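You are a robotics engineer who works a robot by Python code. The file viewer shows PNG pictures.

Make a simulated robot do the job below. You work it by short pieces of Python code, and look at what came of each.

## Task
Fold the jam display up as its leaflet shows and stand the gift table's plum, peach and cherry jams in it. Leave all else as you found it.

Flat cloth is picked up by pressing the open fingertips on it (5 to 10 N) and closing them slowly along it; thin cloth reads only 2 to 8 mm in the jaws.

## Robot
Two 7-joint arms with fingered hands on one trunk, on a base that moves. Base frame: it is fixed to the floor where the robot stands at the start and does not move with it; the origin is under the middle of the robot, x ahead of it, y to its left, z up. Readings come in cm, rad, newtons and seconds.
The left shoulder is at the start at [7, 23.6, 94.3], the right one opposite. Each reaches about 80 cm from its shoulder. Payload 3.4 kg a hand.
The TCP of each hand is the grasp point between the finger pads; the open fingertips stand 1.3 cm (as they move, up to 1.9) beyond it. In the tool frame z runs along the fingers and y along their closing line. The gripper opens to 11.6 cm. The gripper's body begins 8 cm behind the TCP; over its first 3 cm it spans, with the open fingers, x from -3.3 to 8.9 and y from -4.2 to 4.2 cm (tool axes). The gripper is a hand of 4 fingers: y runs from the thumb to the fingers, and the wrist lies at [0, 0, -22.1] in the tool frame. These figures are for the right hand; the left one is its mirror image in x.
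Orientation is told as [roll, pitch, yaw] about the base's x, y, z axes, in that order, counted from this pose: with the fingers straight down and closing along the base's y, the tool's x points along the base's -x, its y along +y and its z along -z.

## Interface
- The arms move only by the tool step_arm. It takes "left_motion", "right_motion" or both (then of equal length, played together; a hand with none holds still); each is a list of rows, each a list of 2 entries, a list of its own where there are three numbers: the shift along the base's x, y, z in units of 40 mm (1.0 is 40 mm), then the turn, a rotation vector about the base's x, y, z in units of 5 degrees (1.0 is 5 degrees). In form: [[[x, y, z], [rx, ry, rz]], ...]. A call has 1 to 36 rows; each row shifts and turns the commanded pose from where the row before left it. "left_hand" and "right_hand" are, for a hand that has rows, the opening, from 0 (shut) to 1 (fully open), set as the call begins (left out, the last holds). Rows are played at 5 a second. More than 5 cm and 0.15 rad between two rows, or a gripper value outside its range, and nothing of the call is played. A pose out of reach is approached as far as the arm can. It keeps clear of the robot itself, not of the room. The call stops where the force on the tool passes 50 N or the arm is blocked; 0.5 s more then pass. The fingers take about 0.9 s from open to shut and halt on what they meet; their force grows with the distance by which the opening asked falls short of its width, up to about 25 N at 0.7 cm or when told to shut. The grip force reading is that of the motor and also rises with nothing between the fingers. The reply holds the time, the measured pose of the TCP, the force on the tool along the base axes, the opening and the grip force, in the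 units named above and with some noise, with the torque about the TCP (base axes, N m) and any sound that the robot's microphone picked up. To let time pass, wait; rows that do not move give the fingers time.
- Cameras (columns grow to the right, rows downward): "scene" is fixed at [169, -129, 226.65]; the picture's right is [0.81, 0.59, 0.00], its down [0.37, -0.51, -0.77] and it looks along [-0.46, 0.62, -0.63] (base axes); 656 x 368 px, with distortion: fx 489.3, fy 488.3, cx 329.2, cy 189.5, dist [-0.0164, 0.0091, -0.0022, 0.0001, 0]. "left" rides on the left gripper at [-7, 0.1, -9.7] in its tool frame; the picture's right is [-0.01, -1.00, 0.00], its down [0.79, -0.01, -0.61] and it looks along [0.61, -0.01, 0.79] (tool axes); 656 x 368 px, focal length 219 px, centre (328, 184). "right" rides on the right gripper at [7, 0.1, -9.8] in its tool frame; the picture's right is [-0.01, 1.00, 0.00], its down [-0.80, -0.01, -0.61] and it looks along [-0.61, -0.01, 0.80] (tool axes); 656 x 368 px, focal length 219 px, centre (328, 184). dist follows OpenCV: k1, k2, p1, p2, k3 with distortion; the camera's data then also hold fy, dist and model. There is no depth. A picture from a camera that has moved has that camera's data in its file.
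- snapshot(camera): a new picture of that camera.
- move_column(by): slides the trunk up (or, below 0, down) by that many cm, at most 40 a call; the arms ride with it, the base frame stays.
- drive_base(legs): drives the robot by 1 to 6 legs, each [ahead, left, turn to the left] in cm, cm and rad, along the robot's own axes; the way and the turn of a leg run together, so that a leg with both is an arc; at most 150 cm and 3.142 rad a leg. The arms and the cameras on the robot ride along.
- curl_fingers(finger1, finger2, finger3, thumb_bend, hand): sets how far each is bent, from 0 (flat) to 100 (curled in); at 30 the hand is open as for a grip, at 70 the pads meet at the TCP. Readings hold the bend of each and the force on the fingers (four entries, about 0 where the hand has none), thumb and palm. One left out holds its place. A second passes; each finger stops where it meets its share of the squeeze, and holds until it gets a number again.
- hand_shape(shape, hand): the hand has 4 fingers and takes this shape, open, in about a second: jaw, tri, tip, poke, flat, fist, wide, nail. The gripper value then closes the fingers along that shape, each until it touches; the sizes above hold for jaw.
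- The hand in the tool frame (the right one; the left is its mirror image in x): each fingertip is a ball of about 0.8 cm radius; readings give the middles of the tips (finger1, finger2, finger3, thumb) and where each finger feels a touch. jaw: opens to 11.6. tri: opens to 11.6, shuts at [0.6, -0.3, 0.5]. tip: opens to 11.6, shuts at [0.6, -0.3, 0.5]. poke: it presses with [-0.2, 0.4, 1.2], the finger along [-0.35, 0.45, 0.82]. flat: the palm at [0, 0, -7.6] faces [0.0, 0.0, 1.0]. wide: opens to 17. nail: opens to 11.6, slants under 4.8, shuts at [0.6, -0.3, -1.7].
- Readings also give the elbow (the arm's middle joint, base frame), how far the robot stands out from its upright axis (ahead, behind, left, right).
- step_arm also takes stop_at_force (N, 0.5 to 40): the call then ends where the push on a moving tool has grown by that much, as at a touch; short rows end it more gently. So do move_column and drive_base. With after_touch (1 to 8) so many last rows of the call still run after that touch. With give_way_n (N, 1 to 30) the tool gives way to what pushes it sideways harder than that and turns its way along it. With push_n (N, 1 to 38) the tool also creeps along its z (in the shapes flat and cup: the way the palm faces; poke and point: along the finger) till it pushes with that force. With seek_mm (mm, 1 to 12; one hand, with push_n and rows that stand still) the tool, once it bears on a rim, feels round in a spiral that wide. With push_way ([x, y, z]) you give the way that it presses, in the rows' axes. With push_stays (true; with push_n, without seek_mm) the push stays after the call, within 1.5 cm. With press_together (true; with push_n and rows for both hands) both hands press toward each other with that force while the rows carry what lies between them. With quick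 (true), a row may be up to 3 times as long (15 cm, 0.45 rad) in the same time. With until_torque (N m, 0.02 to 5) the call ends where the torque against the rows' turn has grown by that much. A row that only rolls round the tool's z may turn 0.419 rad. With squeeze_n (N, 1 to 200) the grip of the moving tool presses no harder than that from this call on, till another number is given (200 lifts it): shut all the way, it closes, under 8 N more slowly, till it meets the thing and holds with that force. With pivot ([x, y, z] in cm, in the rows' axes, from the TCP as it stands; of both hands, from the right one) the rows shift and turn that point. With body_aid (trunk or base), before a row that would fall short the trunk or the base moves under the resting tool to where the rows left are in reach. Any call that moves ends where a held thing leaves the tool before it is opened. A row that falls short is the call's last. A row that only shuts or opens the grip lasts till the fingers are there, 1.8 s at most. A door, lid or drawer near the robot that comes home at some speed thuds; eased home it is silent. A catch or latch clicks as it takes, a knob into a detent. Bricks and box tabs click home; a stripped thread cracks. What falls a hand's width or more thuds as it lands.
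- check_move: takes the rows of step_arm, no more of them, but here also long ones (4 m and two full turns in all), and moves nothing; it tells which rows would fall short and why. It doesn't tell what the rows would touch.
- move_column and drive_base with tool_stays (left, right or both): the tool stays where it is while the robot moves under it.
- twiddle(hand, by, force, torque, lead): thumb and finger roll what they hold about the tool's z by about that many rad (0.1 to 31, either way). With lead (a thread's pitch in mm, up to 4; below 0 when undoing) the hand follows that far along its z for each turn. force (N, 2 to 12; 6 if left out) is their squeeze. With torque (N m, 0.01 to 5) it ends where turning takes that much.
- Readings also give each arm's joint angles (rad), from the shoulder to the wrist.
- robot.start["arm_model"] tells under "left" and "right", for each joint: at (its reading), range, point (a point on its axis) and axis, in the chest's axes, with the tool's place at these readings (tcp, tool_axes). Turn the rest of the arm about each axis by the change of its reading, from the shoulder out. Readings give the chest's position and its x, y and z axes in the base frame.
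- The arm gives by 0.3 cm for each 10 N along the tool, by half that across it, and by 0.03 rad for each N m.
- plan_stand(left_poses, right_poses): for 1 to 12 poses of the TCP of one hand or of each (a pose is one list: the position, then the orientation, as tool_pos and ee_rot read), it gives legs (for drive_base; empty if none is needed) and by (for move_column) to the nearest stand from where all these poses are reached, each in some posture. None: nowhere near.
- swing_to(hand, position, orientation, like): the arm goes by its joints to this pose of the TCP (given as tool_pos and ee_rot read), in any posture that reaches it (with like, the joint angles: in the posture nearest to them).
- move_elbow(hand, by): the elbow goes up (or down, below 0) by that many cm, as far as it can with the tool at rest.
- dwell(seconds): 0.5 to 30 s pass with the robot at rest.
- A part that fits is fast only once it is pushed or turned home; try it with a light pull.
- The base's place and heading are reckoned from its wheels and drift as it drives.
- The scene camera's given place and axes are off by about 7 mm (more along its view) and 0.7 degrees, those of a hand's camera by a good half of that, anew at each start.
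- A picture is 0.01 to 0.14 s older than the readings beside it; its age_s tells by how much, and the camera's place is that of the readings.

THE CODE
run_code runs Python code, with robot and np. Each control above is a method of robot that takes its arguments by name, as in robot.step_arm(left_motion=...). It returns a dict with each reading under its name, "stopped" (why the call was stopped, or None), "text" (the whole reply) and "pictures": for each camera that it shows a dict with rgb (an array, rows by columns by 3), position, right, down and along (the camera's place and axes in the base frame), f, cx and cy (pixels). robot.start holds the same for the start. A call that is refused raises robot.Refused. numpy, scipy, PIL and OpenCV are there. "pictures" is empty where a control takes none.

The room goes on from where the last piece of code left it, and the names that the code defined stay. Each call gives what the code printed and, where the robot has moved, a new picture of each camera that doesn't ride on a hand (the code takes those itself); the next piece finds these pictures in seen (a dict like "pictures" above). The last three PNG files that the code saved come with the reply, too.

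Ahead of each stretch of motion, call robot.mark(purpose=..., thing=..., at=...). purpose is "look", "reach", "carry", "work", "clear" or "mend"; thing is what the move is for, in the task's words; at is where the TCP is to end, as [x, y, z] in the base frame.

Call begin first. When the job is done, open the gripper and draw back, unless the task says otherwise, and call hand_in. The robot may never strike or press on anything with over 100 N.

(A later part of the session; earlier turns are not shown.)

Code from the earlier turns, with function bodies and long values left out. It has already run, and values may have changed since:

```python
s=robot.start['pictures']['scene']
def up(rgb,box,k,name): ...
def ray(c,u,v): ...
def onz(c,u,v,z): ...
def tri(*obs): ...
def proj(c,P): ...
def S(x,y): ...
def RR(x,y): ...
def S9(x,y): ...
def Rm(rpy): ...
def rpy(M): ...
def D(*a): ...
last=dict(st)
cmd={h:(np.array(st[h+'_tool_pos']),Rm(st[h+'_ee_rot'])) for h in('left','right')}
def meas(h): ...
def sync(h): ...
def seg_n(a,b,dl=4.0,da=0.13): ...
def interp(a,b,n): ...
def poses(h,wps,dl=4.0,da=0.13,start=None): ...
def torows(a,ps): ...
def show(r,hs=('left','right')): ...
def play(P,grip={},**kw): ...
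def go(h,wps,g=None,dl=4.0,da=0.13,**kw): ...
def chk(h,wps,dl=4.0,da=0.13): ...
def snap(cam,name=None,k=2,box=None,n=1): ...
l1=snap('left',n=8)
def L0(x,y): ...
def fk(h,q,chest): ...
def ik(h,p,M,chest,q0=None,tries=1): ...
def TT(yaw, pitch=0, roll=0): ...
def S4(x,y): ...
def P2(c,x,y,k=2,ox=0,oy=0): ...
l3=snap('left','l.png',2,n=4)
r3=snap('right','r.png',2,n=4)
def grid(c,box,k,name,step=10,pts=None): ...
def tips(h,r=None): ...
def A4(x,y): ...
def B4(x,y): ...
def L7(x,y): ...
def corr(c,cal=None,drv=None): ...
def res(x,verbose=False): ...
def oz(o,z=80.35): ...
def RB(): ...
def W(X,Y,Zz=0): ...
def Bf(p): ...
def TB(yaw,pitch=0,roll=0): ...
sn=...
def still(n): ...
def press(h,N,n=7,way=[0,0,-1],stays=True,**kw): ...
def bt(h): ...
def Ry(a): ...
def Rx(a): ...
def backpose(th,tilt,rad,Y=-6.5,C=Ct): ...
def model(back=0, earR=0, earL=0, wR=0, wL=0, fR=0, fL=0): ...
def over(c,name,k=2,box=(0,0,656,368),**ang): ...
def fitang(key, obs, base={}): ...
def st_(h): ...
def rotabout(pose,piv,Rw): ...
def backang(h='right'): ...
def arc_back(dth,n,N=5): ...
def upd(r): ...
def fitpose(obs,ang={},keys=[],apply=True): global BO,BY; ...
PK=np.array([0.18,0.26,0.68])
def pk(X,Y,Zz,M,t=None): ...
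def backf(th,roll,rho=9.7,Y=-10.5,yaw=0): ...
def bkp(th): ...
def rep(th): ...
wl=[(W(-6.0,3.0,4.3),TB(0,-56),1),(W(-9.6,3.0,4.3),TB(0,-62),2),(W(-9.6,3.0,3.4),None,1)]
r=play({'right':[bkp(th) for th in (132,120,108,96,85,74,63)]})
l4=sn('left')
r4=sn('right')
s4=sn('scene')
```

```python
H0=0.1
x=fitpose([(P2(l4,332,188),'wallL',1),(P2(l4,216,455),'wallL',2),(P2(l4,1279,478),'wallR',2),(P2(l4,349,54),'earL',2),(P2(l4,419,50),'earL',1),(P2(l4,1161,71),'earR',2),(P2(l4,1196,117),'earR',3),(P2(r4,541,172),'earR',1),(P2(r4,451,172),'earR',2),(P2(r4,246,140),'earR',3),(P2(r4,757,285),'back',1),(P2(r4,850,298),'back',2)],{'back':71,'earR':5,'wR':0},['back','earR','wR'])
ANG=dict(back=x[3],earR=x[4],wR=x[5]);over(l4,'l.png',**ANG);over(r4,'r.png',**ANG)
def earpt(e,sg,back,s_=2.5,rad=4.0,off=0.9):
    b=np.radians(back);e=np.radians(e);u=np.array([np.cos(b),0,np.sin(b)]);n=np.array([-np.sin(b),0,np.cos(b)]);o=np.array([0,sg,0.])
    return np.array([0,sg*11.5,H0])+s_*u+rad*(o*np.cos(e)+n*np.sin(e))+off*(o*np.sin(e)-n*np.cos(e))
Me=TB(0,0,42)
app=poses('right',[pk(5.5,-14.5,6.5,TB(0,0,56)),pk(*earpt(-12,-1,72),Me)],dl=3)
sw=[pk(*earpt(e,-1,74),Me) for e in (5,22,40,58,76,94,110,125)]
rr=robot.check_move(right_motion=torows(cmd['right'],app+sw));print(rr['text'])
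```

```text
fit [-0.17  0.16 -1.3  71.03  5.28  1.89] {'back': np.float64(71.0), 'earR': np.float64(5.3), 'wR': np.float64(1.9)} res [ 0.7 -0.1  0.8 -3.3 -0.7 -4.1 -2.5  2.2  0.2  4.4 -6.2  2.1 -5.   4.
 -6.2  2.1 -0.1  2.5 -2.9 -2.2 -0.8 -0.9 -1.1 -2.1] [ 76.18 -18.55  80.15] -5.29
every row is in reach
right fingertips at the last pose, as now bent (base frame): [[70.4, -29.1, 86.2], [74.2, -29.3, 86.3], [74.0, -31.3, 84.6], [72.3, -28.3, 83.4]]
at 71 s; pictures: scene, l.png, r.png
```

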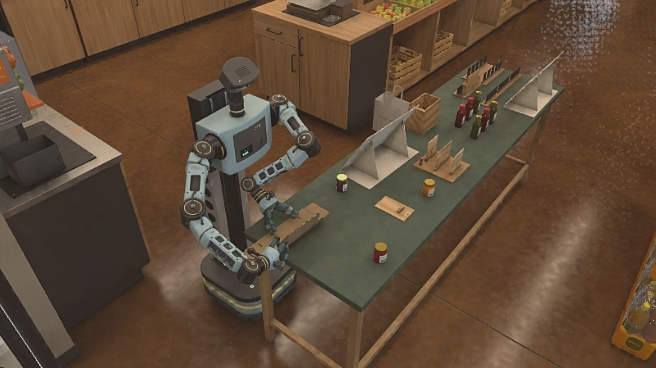

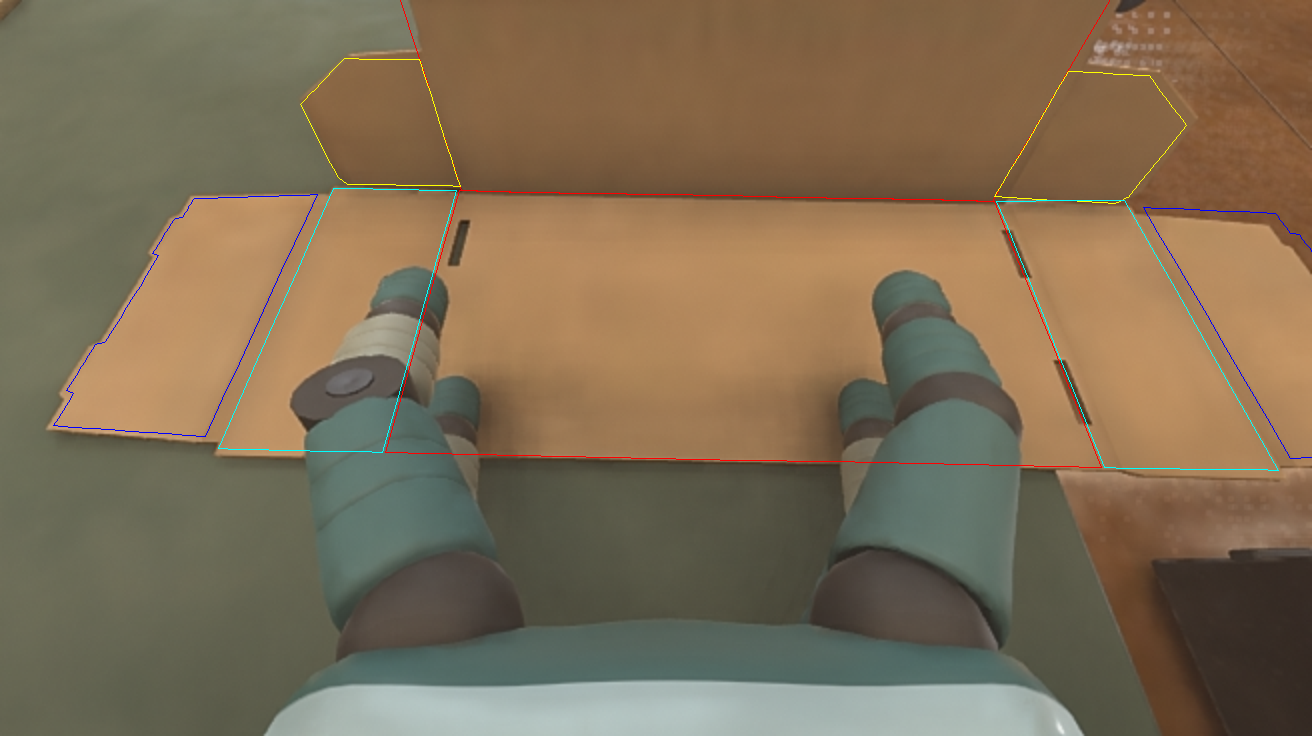

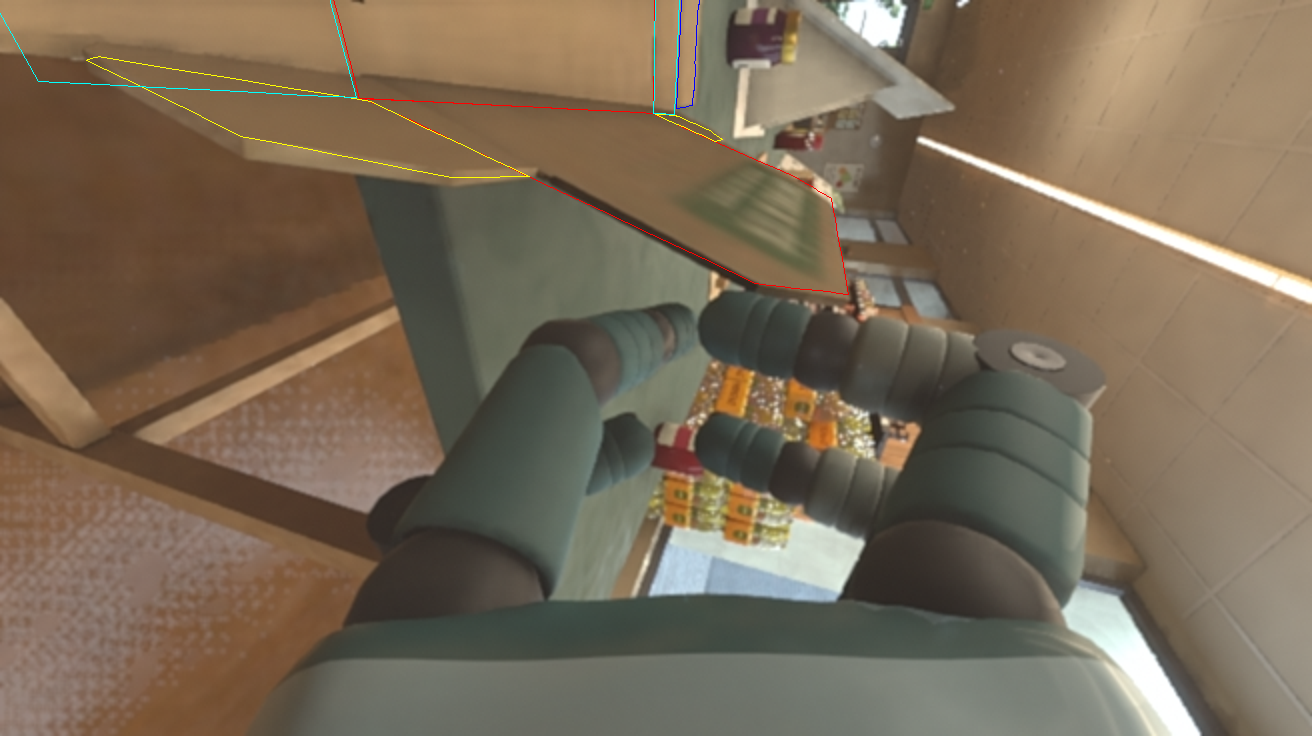

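```python
robot.mark(purpose='work',thing='right ear of the jam display',at=sw[-1][0].round(1).tolist())
r=play({'right':app+sw[:4]});st_('right')
if np.linalg.norm(r['right_ft_force'])<6:
    r=play({'right':sw[4:]});st_('right')
l4=sn('left');over(l4,'l.png',back=74,earR=125);r4=sn('right');over(r4,'r.png',back=74,earR=125)
```

```text
t 73.0 stopped None {}
right [72.8, -33.22, 83.65] [41.7  0.1 -5.5] F [1.6, -0.3, 0.7] w 0.0 gf 0.1 ff [0.0, 0.0, 0.0, 0.0, 1.0, 0.0] q [1.239, 1.421, -1.573, 1.726, -0.906, 1.058, 1.667] el [43.22, -54.36, 110.36]
right ftips [[1.87, 1.2, -2.08], [-1.87, 1.3, -2.15], [-1.87, -1.37, -2.08], [0.25, 0.01, 0.58]] touch [None, None, None, [0.47, 0.48, 0.77]] tq [0.0, 0.03, 0.03]
right tips [[-3.88, -15.4, 5.85], [-0.14, -15.39, 5.97], [-0.15, -17.33, 4.14], [-2.26, -14.53, 3.07]] tcp [ -2.01 -14.92   3.5 ]
t 74.5 stopped None {}
right [72.31, -28.64, 83.93] [41.7  0.2 -5.4] F [-0.2, -0.9, -0.4] w 0.0 gf 0.1 ff [0.0, 0.1, 0.0, 0.1, 0.9, 0.0] q [1.236, 1.389, -1.567, 1.841, -0.979, 0.976, 1.806] el [43.99, -53.83, 109.89]
right ftips [[1.87, 1.2, -2.08], [-1.87, 1.3, -2.15], [-1.87, -1.37, -2.08], [0.15, 0.14, 0.54]] touch [None, None, None, [-0.64, -0.13, 1.21]] tq [0.0, 0.02, 0.02]
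right tips [[-4.78, -10.89, 6.14], [-1.04, -10.87, 6.24], [-1.05, -12.82, 4.41], [-3.07, -9.94, 3.47]] tcp [ -2.92 -10.41   3.78]
at 75 s; pictures: scene, l.png, r.png
```

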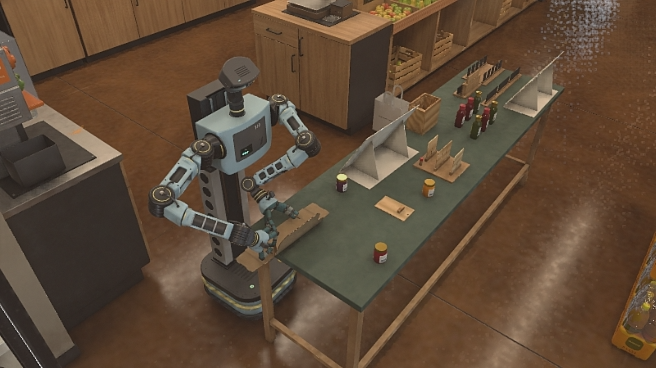

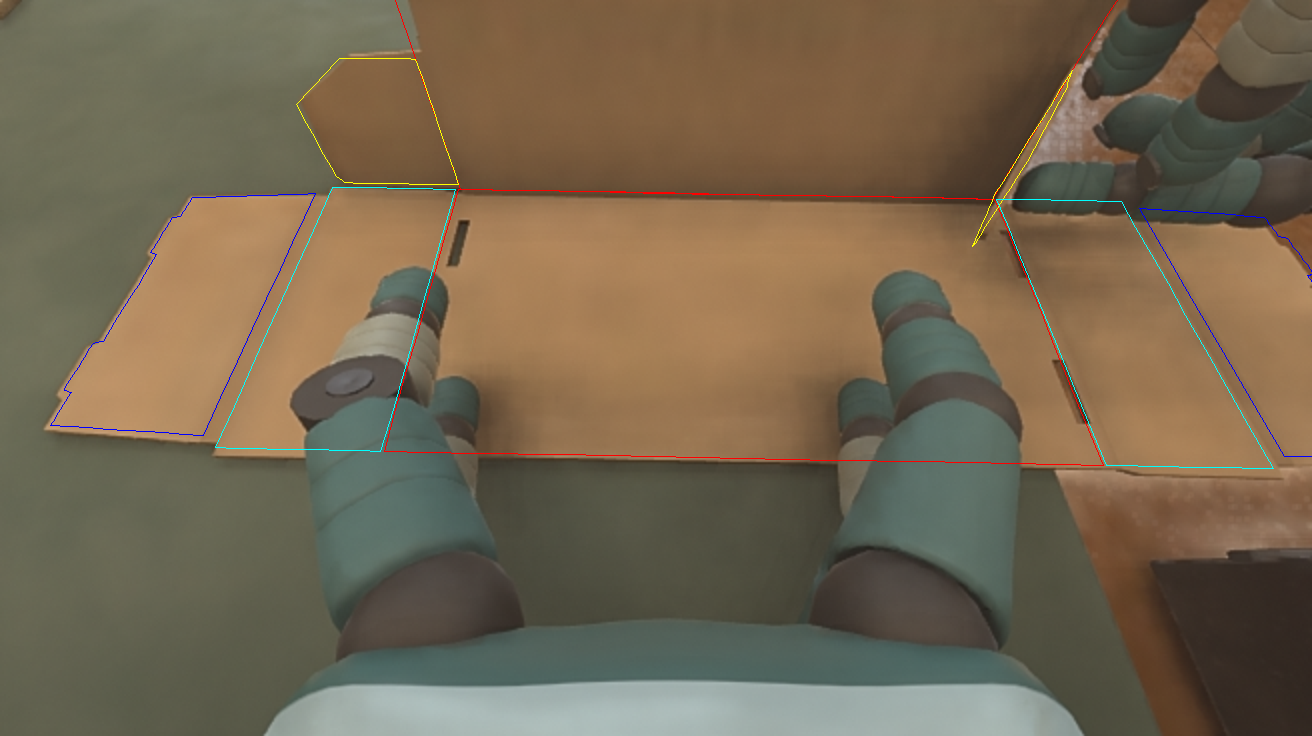

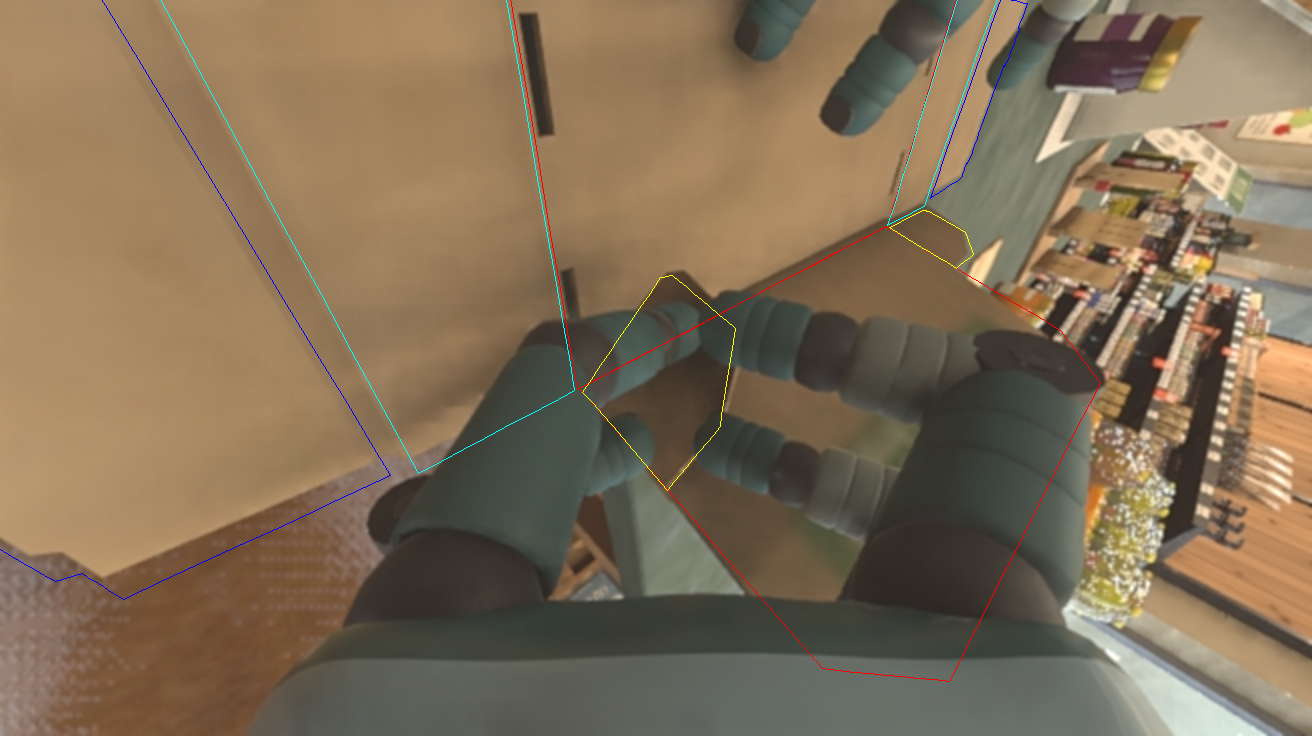

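```python
sw2=[pk(*earpt(e,-1,71),Me) for e in (131,137,143,149,155)]
r=play({'right':sw2},stop_at_force=2.5);st_('right')
l4=sn('left');over(l4,'l.png',5,(400,20,656,200),back=71,earR=135);r4=sn('right');over(r4,'r.png',back=71,earR=135)
```

```text
t 76.4 stopped None {}
right [73.81, -27.22, 83.58] [41.7  0.2 -5.4] F [-1.7, -0.7, 0.0] w 0.0 gf 0.1 ff [0.0, 0.0, 0.1, 0.0, 0.6, 0.0] q [1.237, 1.316, -1.564, 1.798, -0.997, 0.963, 1.841] el [45.65, -53.33, 109.3]
right ftips [[1.87, 1.2, -2.08], [-1.87, 1.3, -2.15], [-1.87, -1.37, -2.08], [0.05, -0.02, 0.59]] touch [None, None, None, [-0.71, -0.28, 1.35]] tq [-0.02, -0.01, 0.0]
right tips [[-3.42, -9.34, 5.79], [0.32, -9.32, 5.89], [0.31, -11.26, 4.06], [-1.61, -8.48, 2.98]] tcp [-1.56 -8.85  3.43]
at 76 s; pictures: scene, l.png, r.png
```

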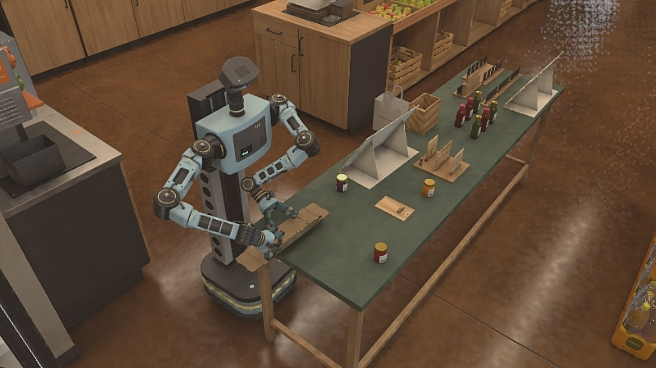

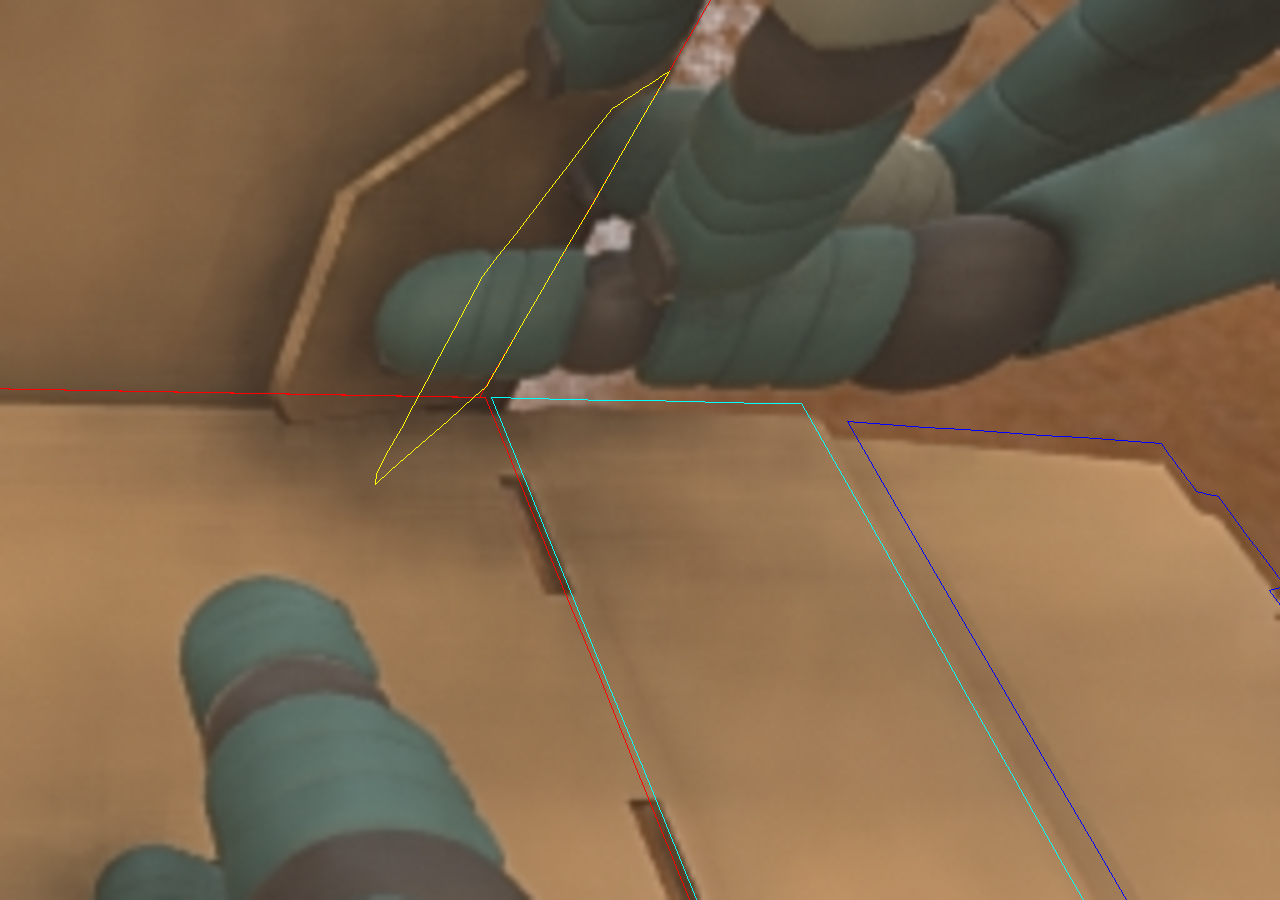

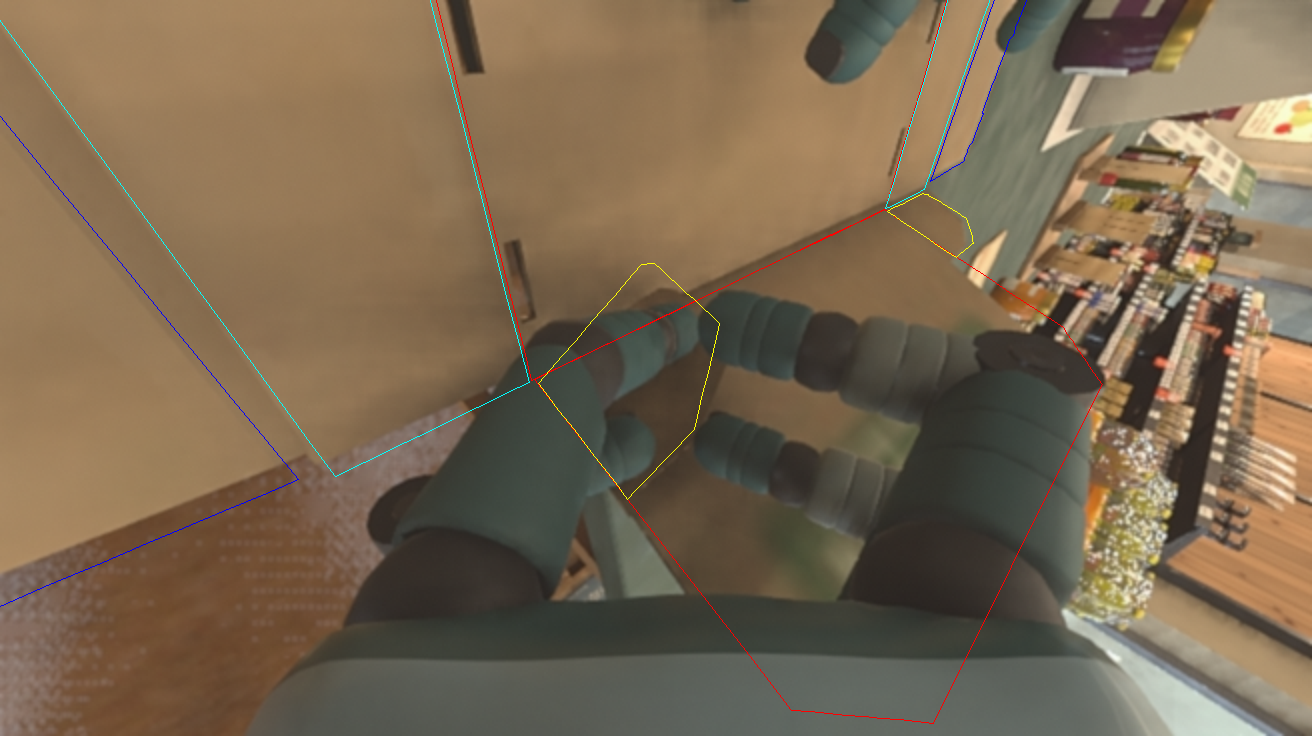

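```python
def topgrip(back,rad,Y,yaw=90,lean=0):
    b=np.radians(back);return (W(-0.1+rad*np.cos(b),Y,H0+rad*np.sin(b)),RB()@Ry(90-back)@Rx(lean)@TT(yaw))
ret=[pk(*earpt(e,-1,71),Me) for e in (135,112,88,66)]
ret+=poses('right',[(W(-1,-16.5,9),TB(14,3,36)),(W(3,-13,17),TB(55,11,18)),topgrip(71,17,-3)],start=ret[-1],da=0.14)
rr=robot.check_move(right_motion=torows(cmd['right'],ret+[topgrip(71,13.5,-3),topgrip(71,10.3,-3)]));print(len(ret),rr['text'])
if 'every row' in rr['text']:
    robot.mark(purpose='reach',thing='back panel of the jam display (to hold it)',at=topgrip(71,10.3,-3)[0].round(1).tolist())
    r=play({'right':ret})
    r=upd(robot.hand_shape(shape='jaw',hand='right'));show(r);st_('right')
    l4=sn('left');over(l4,'l.png',back=71,earR=82);r4=sn('right');over(r4,'r.png',back=71,earR=82)
```

```text
17 every row is in reach
right fingertips at the last pose, as now bent (base frame): [[78.4, -23.5, 92.1], [78.7, -19.7, 92.2], [81.1, -20.0, 91.3], [78.9, -21.8, 89.2]]
t 80.5 stopped None {}
right [81.17, -21.93, 96.21] [18.7  0.  84.8] F [0.6, -0.6, -0.3] w 0.0 gf 0.0 ff [0.0, 0.0, 0.0, 0.1, 0.0, 0.1] q [1.653, 0.49, -1.543, 1.112, -1.311, 1.904, 0.766] el [61.99, -38.08, 114.42]
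t 81.4 stopped None {}
left [66.99, -14.88, 82.73] [  0.2 -62.2  -4.1] F [0.2, -0.3, 19.0] w 11.55 gf 0.2 ff [0.0, 10.4, 8.6, 0.0, 0.0, 0.0] q [1.454, -0.297, -2.133, 1.838, -2.698, 1.799, 0.707] el [61.66, 9.11, 107.69]
right [81.19, -21.93, 96.21] [18.6 -0.1 84.7] F [-0.6, -0.4, 0.6] w 11.5 gf 0.1 ff [0.0, 0.0, 0.1, 0.1, 0.0, 0.0] q [1.653, 0.492, -1.543, 1.114, -1.311, 1.902, 0.768] el [61.99, -38.08, 114.42]
right ftips [[1.96, 6.26, 0.4], [-1.88, 6.49, 0.53], [-1.89, -6.41, 0.46], [1.83, -6.4, 0.62]] touch None tq [0.02, 0.0, -0.03]
right tips [[-0.76, -4.87, 17.67], [-1.02, -1.03, 17.63], [11.24, -1.01, 13.59], [11.17, -4.73, 13.43]] tcp [ 5.3  -2.91 16.06]
at 81 s; pictures: scene, l.png, r.png
```

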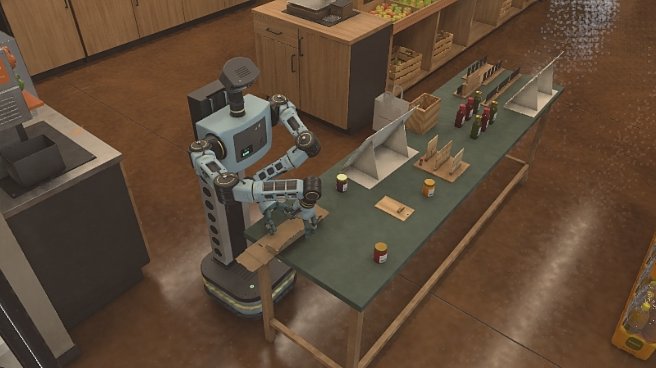

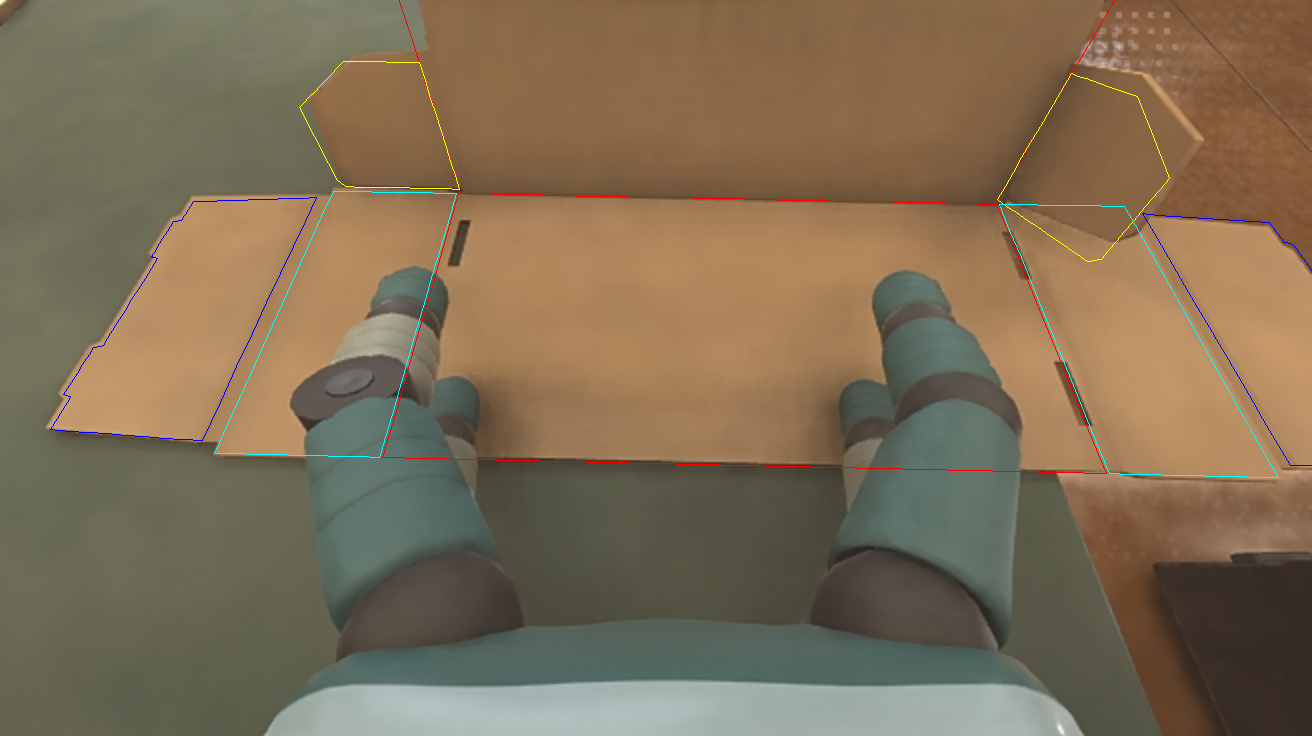

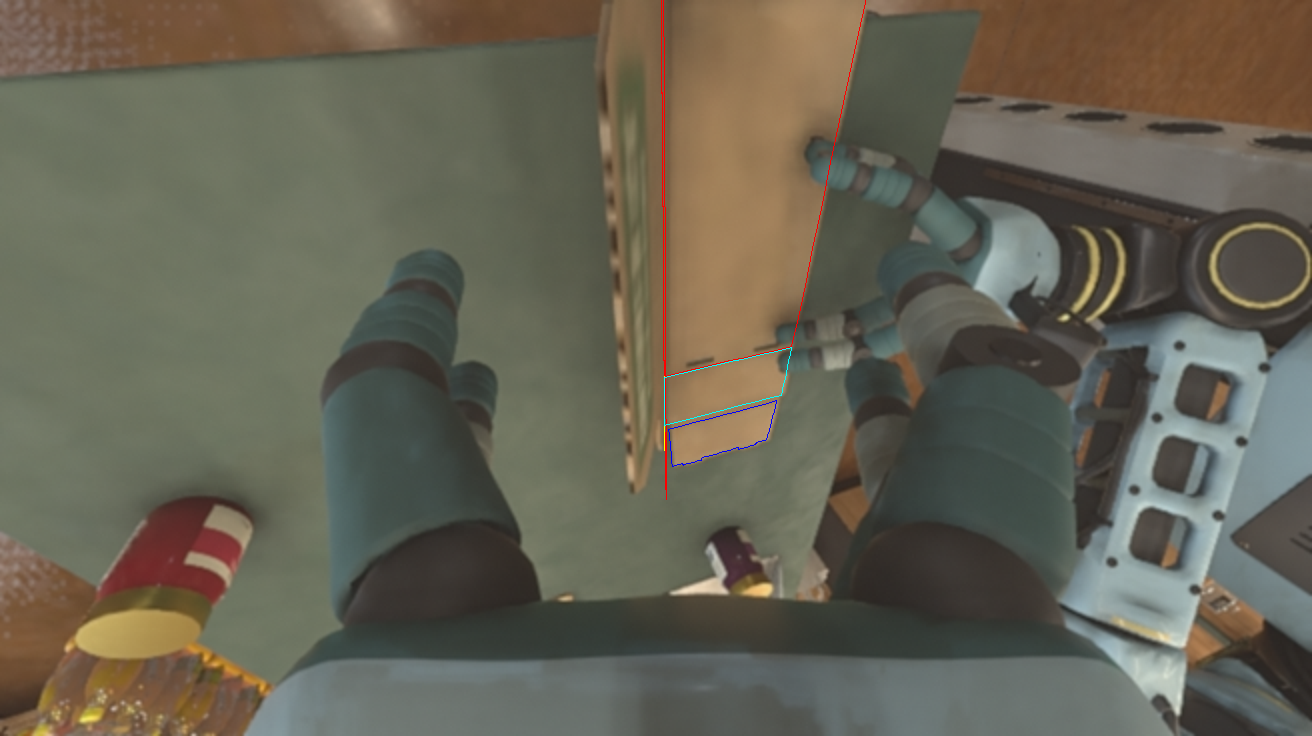

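```python
x=fitang('back,earR',[(P2(l4,1145,72),'earR',2),(P2(l4,1203,138),'earR',3),(P2(l4,1111,241),'earR',5),(P2(l4,426,49),'earL',1),(P2(r4,604,72),'back',2),(P2(r4,634,488),'back',3)],{'back':65,'earR':60})
bk=x[0]
robot.mark(purpose='reach',thing='back panel of the jam display (to hold it)',at=topgrip(bk,10.3,-3)[0].round(1).tolist())
ps=poses('right',[topgrip(bk+1.5,14.5,-3)+(2,),topgrip(bk,10.3,-3)+(3,)])
rr=robot.check_move(right_motion=torows(cmd['right'],ps));print(rr['text'])
r=play({'right':ps},{'right':0.3});st_('right')
r4=sn('right');over(r4,'r.png',back=bk,earR=x[1])
```

```text
{'back': np.float64(63.6), 'earR': np.float64(71.9)} [-1.4  3.8 -2.   5.4  3.9  1.  -0.2  5.  -2.7  1.9 -0.6  4.6]
every row is in reach
right fingertips at the last pose, as now bent (base frame): [[74.2, -23.1, 91.6], [74.5, -19.4, 91.6], [86.0, -20.4, 86.0], [85.6, -24.1, 85.9]]
t 83.1 stopped None {}
right [80.33, -21.67, 89.32] [25.8  0.  84.7] F [-0.9, -0.4, -0.5] w 3.21 gf 0.1 ff [0.1, 0.0, 0.1, 0.0, 0.0, 0.0] q [1.524, 0.429, -1.581, 0.988, -1.311, 1.876, 0.693] el [62.53, -36.21, 111.15]
right ftips [[1.9, 2.2, 0.37], [-1.89, 2.28, 0.42], [-1.81, -2.23, 0.44], [1.89, -2.1, 0.43]] touch None tq [0.02, 0.0, 0.0]
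right tips [[2.28, -4.63, 9.8], [2.19, -0.84, 9.79], [6.24, -0.92, 7.8], [6.13, -4.62, 7.87]] tcp [ 4.42 -2.73  9.17]
at 83 s; pictures: scene, r.png
```

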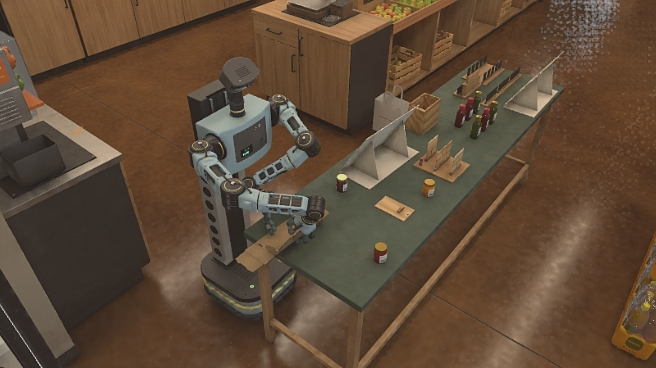

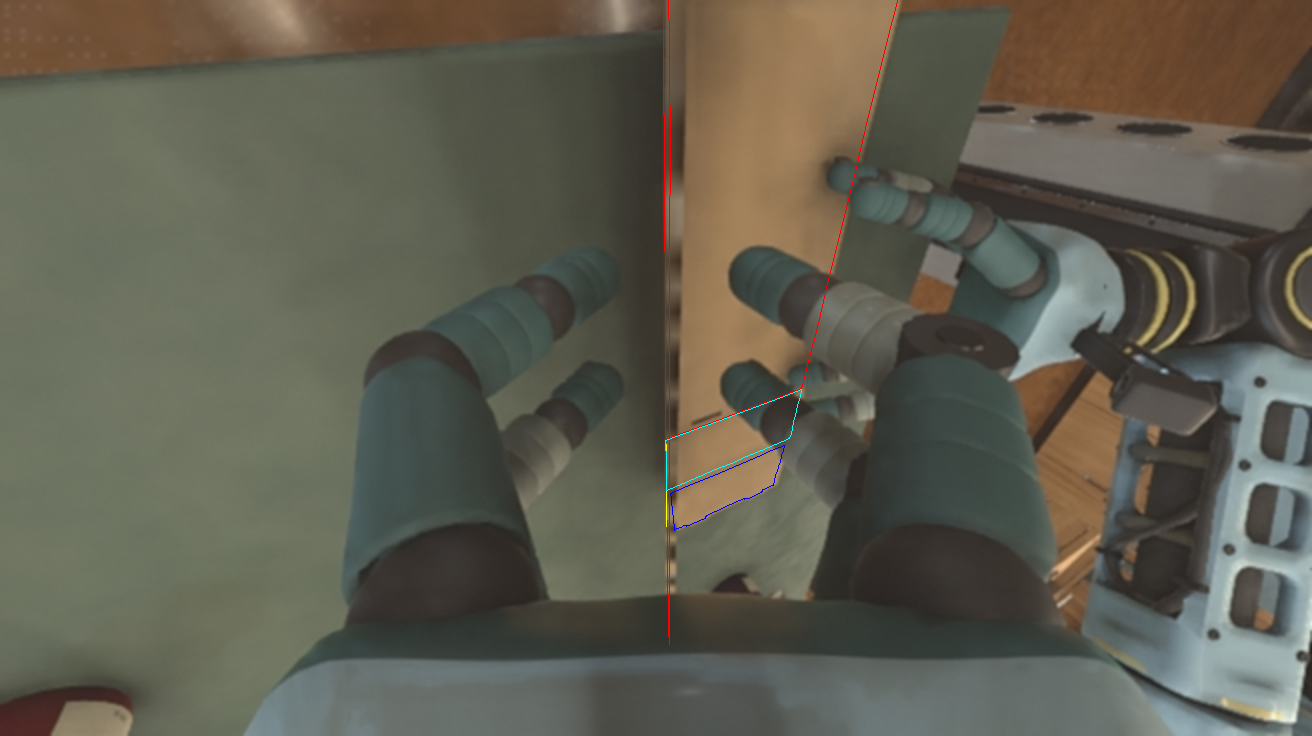

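```python
robot.mark(purpose='work',thing='back panel of the jam display (hold it)',at=last['right_tool_pos'])
r=play({'right':[cmd['right']]*2},{'right':0.0});st_('right');print(r['left_ft_force'])
sync('left')
PKL=PK*[-1,1,1]
MeL=TB(180,0,-42)
def pkl(X,Y,Zz,M): return pk(X,Y,Zz,M,PKL)
wl=[(W(-10.5,5,6.5),TB(10,-58),2),(W(-8,14,12),TB(70,-30,-15)),(W(-1,20,11),TB(130,-8,-32)),pkl(4.5,18,7,MeL)]
ps=poses('left',wl,da=0.145)
def jl(h,ps,q=None):
    ch=np.array(last['chest position']);q=np.array(last[h+'_joint angles']) if q is None else q
    for p,M in ps:
        q,e,el=ik(h,p,M,ch,q)
    print(q.round(2),round(e,2),el.round())
app=poses('left',[pkl(*earpt(-12,1,64),MeL)],start=ps[-1],dl=3);sw=[pkl(*earpt(e,1,64),MeL) for e in (5,22,40,58,76,94,110,125,140,150,160)]
rr=robot.check_move(left_motion=torows(cmd['left'],ps));print(len(ps),rr['text'])
rr=robot.check_move(left_motion=torows(cmd['left'],ps[::2]+[ps[-1]]+app+sw));print(rr['text'])
jl('left',ps)
```

```text
t 85.2 stopped None {}
right [80.24, -21.81, 89.19] [25.9 -0.1 84.7] F [-1.4, 0.1, 0.4] w 0.01 gf 25.0 ff [22.8, 23.7, 22.0, 0.0, 24.2, 0.1] q [1.522, 0.431, -1.581, 0.99, -1.309, 1.876, 0.691] el [62.67, -36.12, 110.72]
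right ftips [[1.92, 0.65, 0.43], [-1.92, 0.53, 0.39], [-1.89, -0.67, 0.36], [1.95, -0.57, 0.31]] touch [[1.96, 0.25, 0.45], [-1.88, 0.17, 0.4], [-1.87, -0.12, 0.4], [1.89, -0.11, 0.37]] tq [0.06, 0.07, 0.05]
right tips [[3.58, -4.79, 8.93], [3.7, -0.95, 8.92], [4.79, -0.98, 8.43], [4.73, -4.82, 8.51]] tcp [ 4.35 -2.87  9.04]
[0.0, 0.5, 20.2]
28 every row is in reach
left fingertips at the last pose, as now bent (base frame): [[80.3, -5.4, 91.0], [84.0, -5.7, 91.1], [84.9, 4.0, 82.2], [81.2, 4.4, 82.2]]
every row is in reach
left fingertips at the last pose, as now bent (base frame): [[73.9, -14.7, 87.3], [77.7, -15.0, 87.4], [78.6, -5.3, 78.5], [74.8, -5.0, 78.5]]
[ 1.33  0.61 -1.48  1.35 -1.11  1.09  2.03] 0.0 [ 60.  33. 107.]
at 85 s; pictures: scene
```

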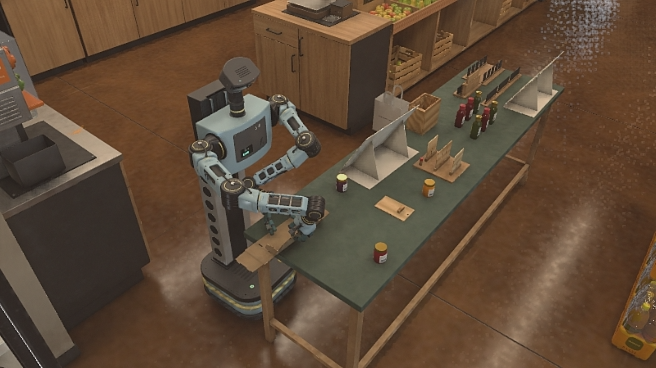

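```python
c1=corr(l1);cs=corr(s)
o1,d1=ray(*P2(c1,931,0));_,d2=ray(*P2(c1,900,265));nrm=np.cross(d1,d2)
o,d=ray(cs,*S(548,398)[1:]);ET=o+d*((o1-o)@nrm)/(d@nrm);print('top corner',ET.round(1))
o1,d1=ray(*P2(c1,248,0));_,d2=ray(*P2(c1,303,370));nrm=np.cross(d1,d2)
o,d=ray(cs,*S(760,260)[1:]);ET2=o+d*((o1-o)@nrm)/(d@nrm);print('top corner2',ET2.round(1))
EB=oz(P2(l3,55,487),80.2);print(EB,oz(P2(l3,158,185),80.2))
# plum jar
print('plum lid',tri((corr(l3),*P2(l3,106,313)[1:]),(cs,*S9(873,63)[1:])))
print('cherry lid',tri((corr(r3),*P2(r3,210,437)[1:]),(cs,*S9(1224,689)[1:])))
ex=(ET2-ET)/np.linalg.norm(ET2-ET)
EP=np.array([EB+(ET-EB)*a+ex*b for a in np.linspace(0,1,12) for b in np.linspace(0,41,14)])
def segd(P,a,b):
    t=np.clip((P-a)@(b-a)/((b-a)@(b-a)),0,1);return np.linalg.norm(P-(a+t[:,None]*(b-a)),axis=1).min()
def clr(h,ps,every=3):
    ch=np.array(last['chest position']);q=np.array(last[h+'_joint angles']);out=[]
    for i,(p,M) in enumerate(ps):
        q,e,el=ik(h,p,M,ch,q);pts=fk(h,q,ch)[2]
        if i%every==0 or i==len(ps)-1: print(i,'err',round(e,1),'el',el.round(),'wr',pts[5].round(),'easel',round(min(segd(EP,el,pts[5]),segd(EP,pts[1],el),segd(EP,pts[5],p)),1),q.round(2))
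clr('left',ps+app+sw)
```

```text
top corner [ 79.5  28.6 107.1]
top corner2 [ 83.3  71.3 106.3]
[63.80290023 30.94877486 80.2       ] [82.97285985 28.82055497 80.2       ]
plum lid (array([72.07, 20.97, 87.43]), [0.06, 0.06])
cherry lid (array([109.55,  -6.33,  87.24]), [0.12, 0.12])
0 err 0.0 el [ 62.   9. 112.] wr [ 47. -12.  96.] easel 26.3 [ 1.61 -0.29 -2.12  1.94 -2.55  1.74  0.87]
3 err 0.0 el [ 62.  13. 118.] wr [ 50.  -9. 101.] easel 25.8 [ 1.84 -0.15 -2.05  2.11 -2.33  1.57  1.19]
6 err 0.0 el [ 63.  19. 120.] wr [ 53.  -6. 106.] easel 23.4 [ 1.91  0.08 -1.99  2.21 -2.22  1.4   1.39]
9 err 0.0 el [ 62.  27. 118.] wr [ 57.  -1. 109.] easel 20.6 [ 1.82  0.39 -1.87  2.28 -2.17  1.3   1.46]
12 err 0.0 el [ 60.  33. 114.] wr [ 61.   3. 111.] easel 20.0 [ 1.66  0.63 -1.69  2.27 -2.05  1.23  1.49]
15 err 0.0 el [ 59.  36. 112.] wr [ 67.   6. 112.] easel 18.3 [ 1.54  0.73 -1.56  2.13 -1.83  1.17  1.53]
18 err 0.0 el [ 57.  37. 110.] wr [ 72.  10. 111.] easel 15.3 [ 1.43  0.79 -1.46  1.96 -1.61  1.12  1.57]
21 err 0.0 el [ 57.  37. 108.] wr [ 76.  13. 109.] easel 11.8 [ 1.36  0.79 -1.41  1.78 -1.42  1.1   1.68]
24 err 0.0 el [ 59.  35. 108.] wr [ 81.  14. 107.] easel 9.5 [ 1.35  0.7  -1.44  1.57 -1.27  1.1   1.86]
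27 err 0.0 el [ 60.  33. 107.] wr [ 84.  14. 104.] easel 7.9 [ 1.33  0.61 -1.48  1.35 -1.11  1.09  2.03]
30 err 0.0 el [ 59.  32. 104.] wr [82. 12. 99.] easel 8.8 [ 1.19  0.56 -1.45  1.38 -1.23  1.    2.06]
33 err 0.0 el [ 58.  34. 104.] wr [ 79.  12. 100.] easel 9.5 [ 1.21  0.67 -1.47  1.58 -1.26  0.96  2.18]
36 err 0.0 el [ 59.  34. 105.] wr [ 76.   9. 101.] easel 11.3 [ 1.24  0.65 -1.5   1.68 -1.32  0.91  2.31]
39 err 0.0 el [ 60.  31. 105.] wr [ 77.   6. 101.] easel 12.1 [ 1.26  0.54 -1.52  1.61 -1.34  0.89  2.35]
41 err 0.0 el [ 61.  30. 104.] wr [ 78.   5. 100.] easel 12.2 [ 1.25  0.49 -1.53  1.54 -1.34  0.89  2.33]
at 85 s; pictures: none, as the robot has not moved
```

```python
MeL=TB(180,0,-38)
pre=pkl(3.6,16.8,6.5,MeL)
robot.mark(purpose='reach',thing='left ear of the jam display',at=pre[0].round(1).tolist())
r=go('left',[(W(-10.2,4,5.5),TB(4,-60),1)]);sync('left');print(r['right_ft_force'])
ps=poses('left',[(W(-7,13,11),TB(66,-30,-14)),(W(-1,18,10),TB(128,-8,-30)),pre],da=0.145)
r=play({'left':ps},{'left':0.05})
r=upd(robot.hand_shape(shape='poke',hand='left'));show(r);st_('left')
def eas(h='left'):
    pts=fk(h,last[h+'_joint angles'],np.array(last['chest position']))[2];el=np.array(last[h+'_elbow']);print('easel',round(min(segd(EP,el,pts[5]),segd(EP,pts[1],el)),1))
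eas()
l4=sn('left');over(l4,'l.png',back=63.6,earR=70);r4=sn('right');over(r4,'r.png',back=63.6,earR=70);s4=sn('scene');over(s4,'a.png',7,(220,130,390,280),back=63.6,earR=70)
```

```text
t 86.5 stopped None {}
left [66.39, -13.4, 85.15] [ -7.  -59.2   2.9] F [0.0, -1.0, -0.1] w 11.59 gf 0.0 ff [0.1, 0.0, 0.0, 0.0, 0.0, 0.0] q [1.51, -0.215, -2.065, 1.979, -2.66, 1.813, 0.747] el [62.31, 11.34, 109.25]
[-0.3, -0.1, -0.3]
t 92.8 stopped None {}
left [81.54, -1.52, 87.07] [ 37.7  -0.2 174.6] F [0.2, 0.4, 0.3] w 0.48 gf 0.1 ff [0.0, 0.0, 0.0, 0.1, 0.0, 0.0] q [1.182, 0.559, -1.25, 1.428, -1.391, 1.206, 2.194] el [59.62, 31.84, 104.01]
t 94.4 stopped None {}
left [81.58, -1.58, 87.01] [ 37.6  -0.2 174.5] F [0.1, 0.4, 0.0] w 0.02 gf 0.1 ff [0.1, 0.1, 0.1, 0.1, 0.0, 0.0] q [1.182, 0.557, -1.25, 1.426, -1.393, 1.206, 2.194] el [59.74, 31.77, 103.95]
right [80.41, -21.62, 89.25] [25.9  0.  84.7] F [-0.5, -0.6, -0.5] w 0.02 gf 25.4 ff [23.0, 24.2, 23.9, 0.1, 23.1, 0.0] q [1.503, 0.436, -1.552, 1.002, -1.335, 1.881, 0.7] el [62.22, -36.42, 110.82]
left ftips [[-2.0, 1.12, -1.68], [1.89, 1.25, -1.71], [1.89, -1.2, -1.69], [-0.27, 0.29, 0.52]] touch None tq [0.02, 0.02, 0.0]
left tips [[1.82, 17.54, 8.88], [5.71, 17.44, 8.97], [5.72, 19.37, 7.46], [3.54, 16.85, 6.63]] tcp [ 3.82 17.39  6.86]
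easel 9.3
at 94 s; pictures: scene, l.png, r.png, a.png
```

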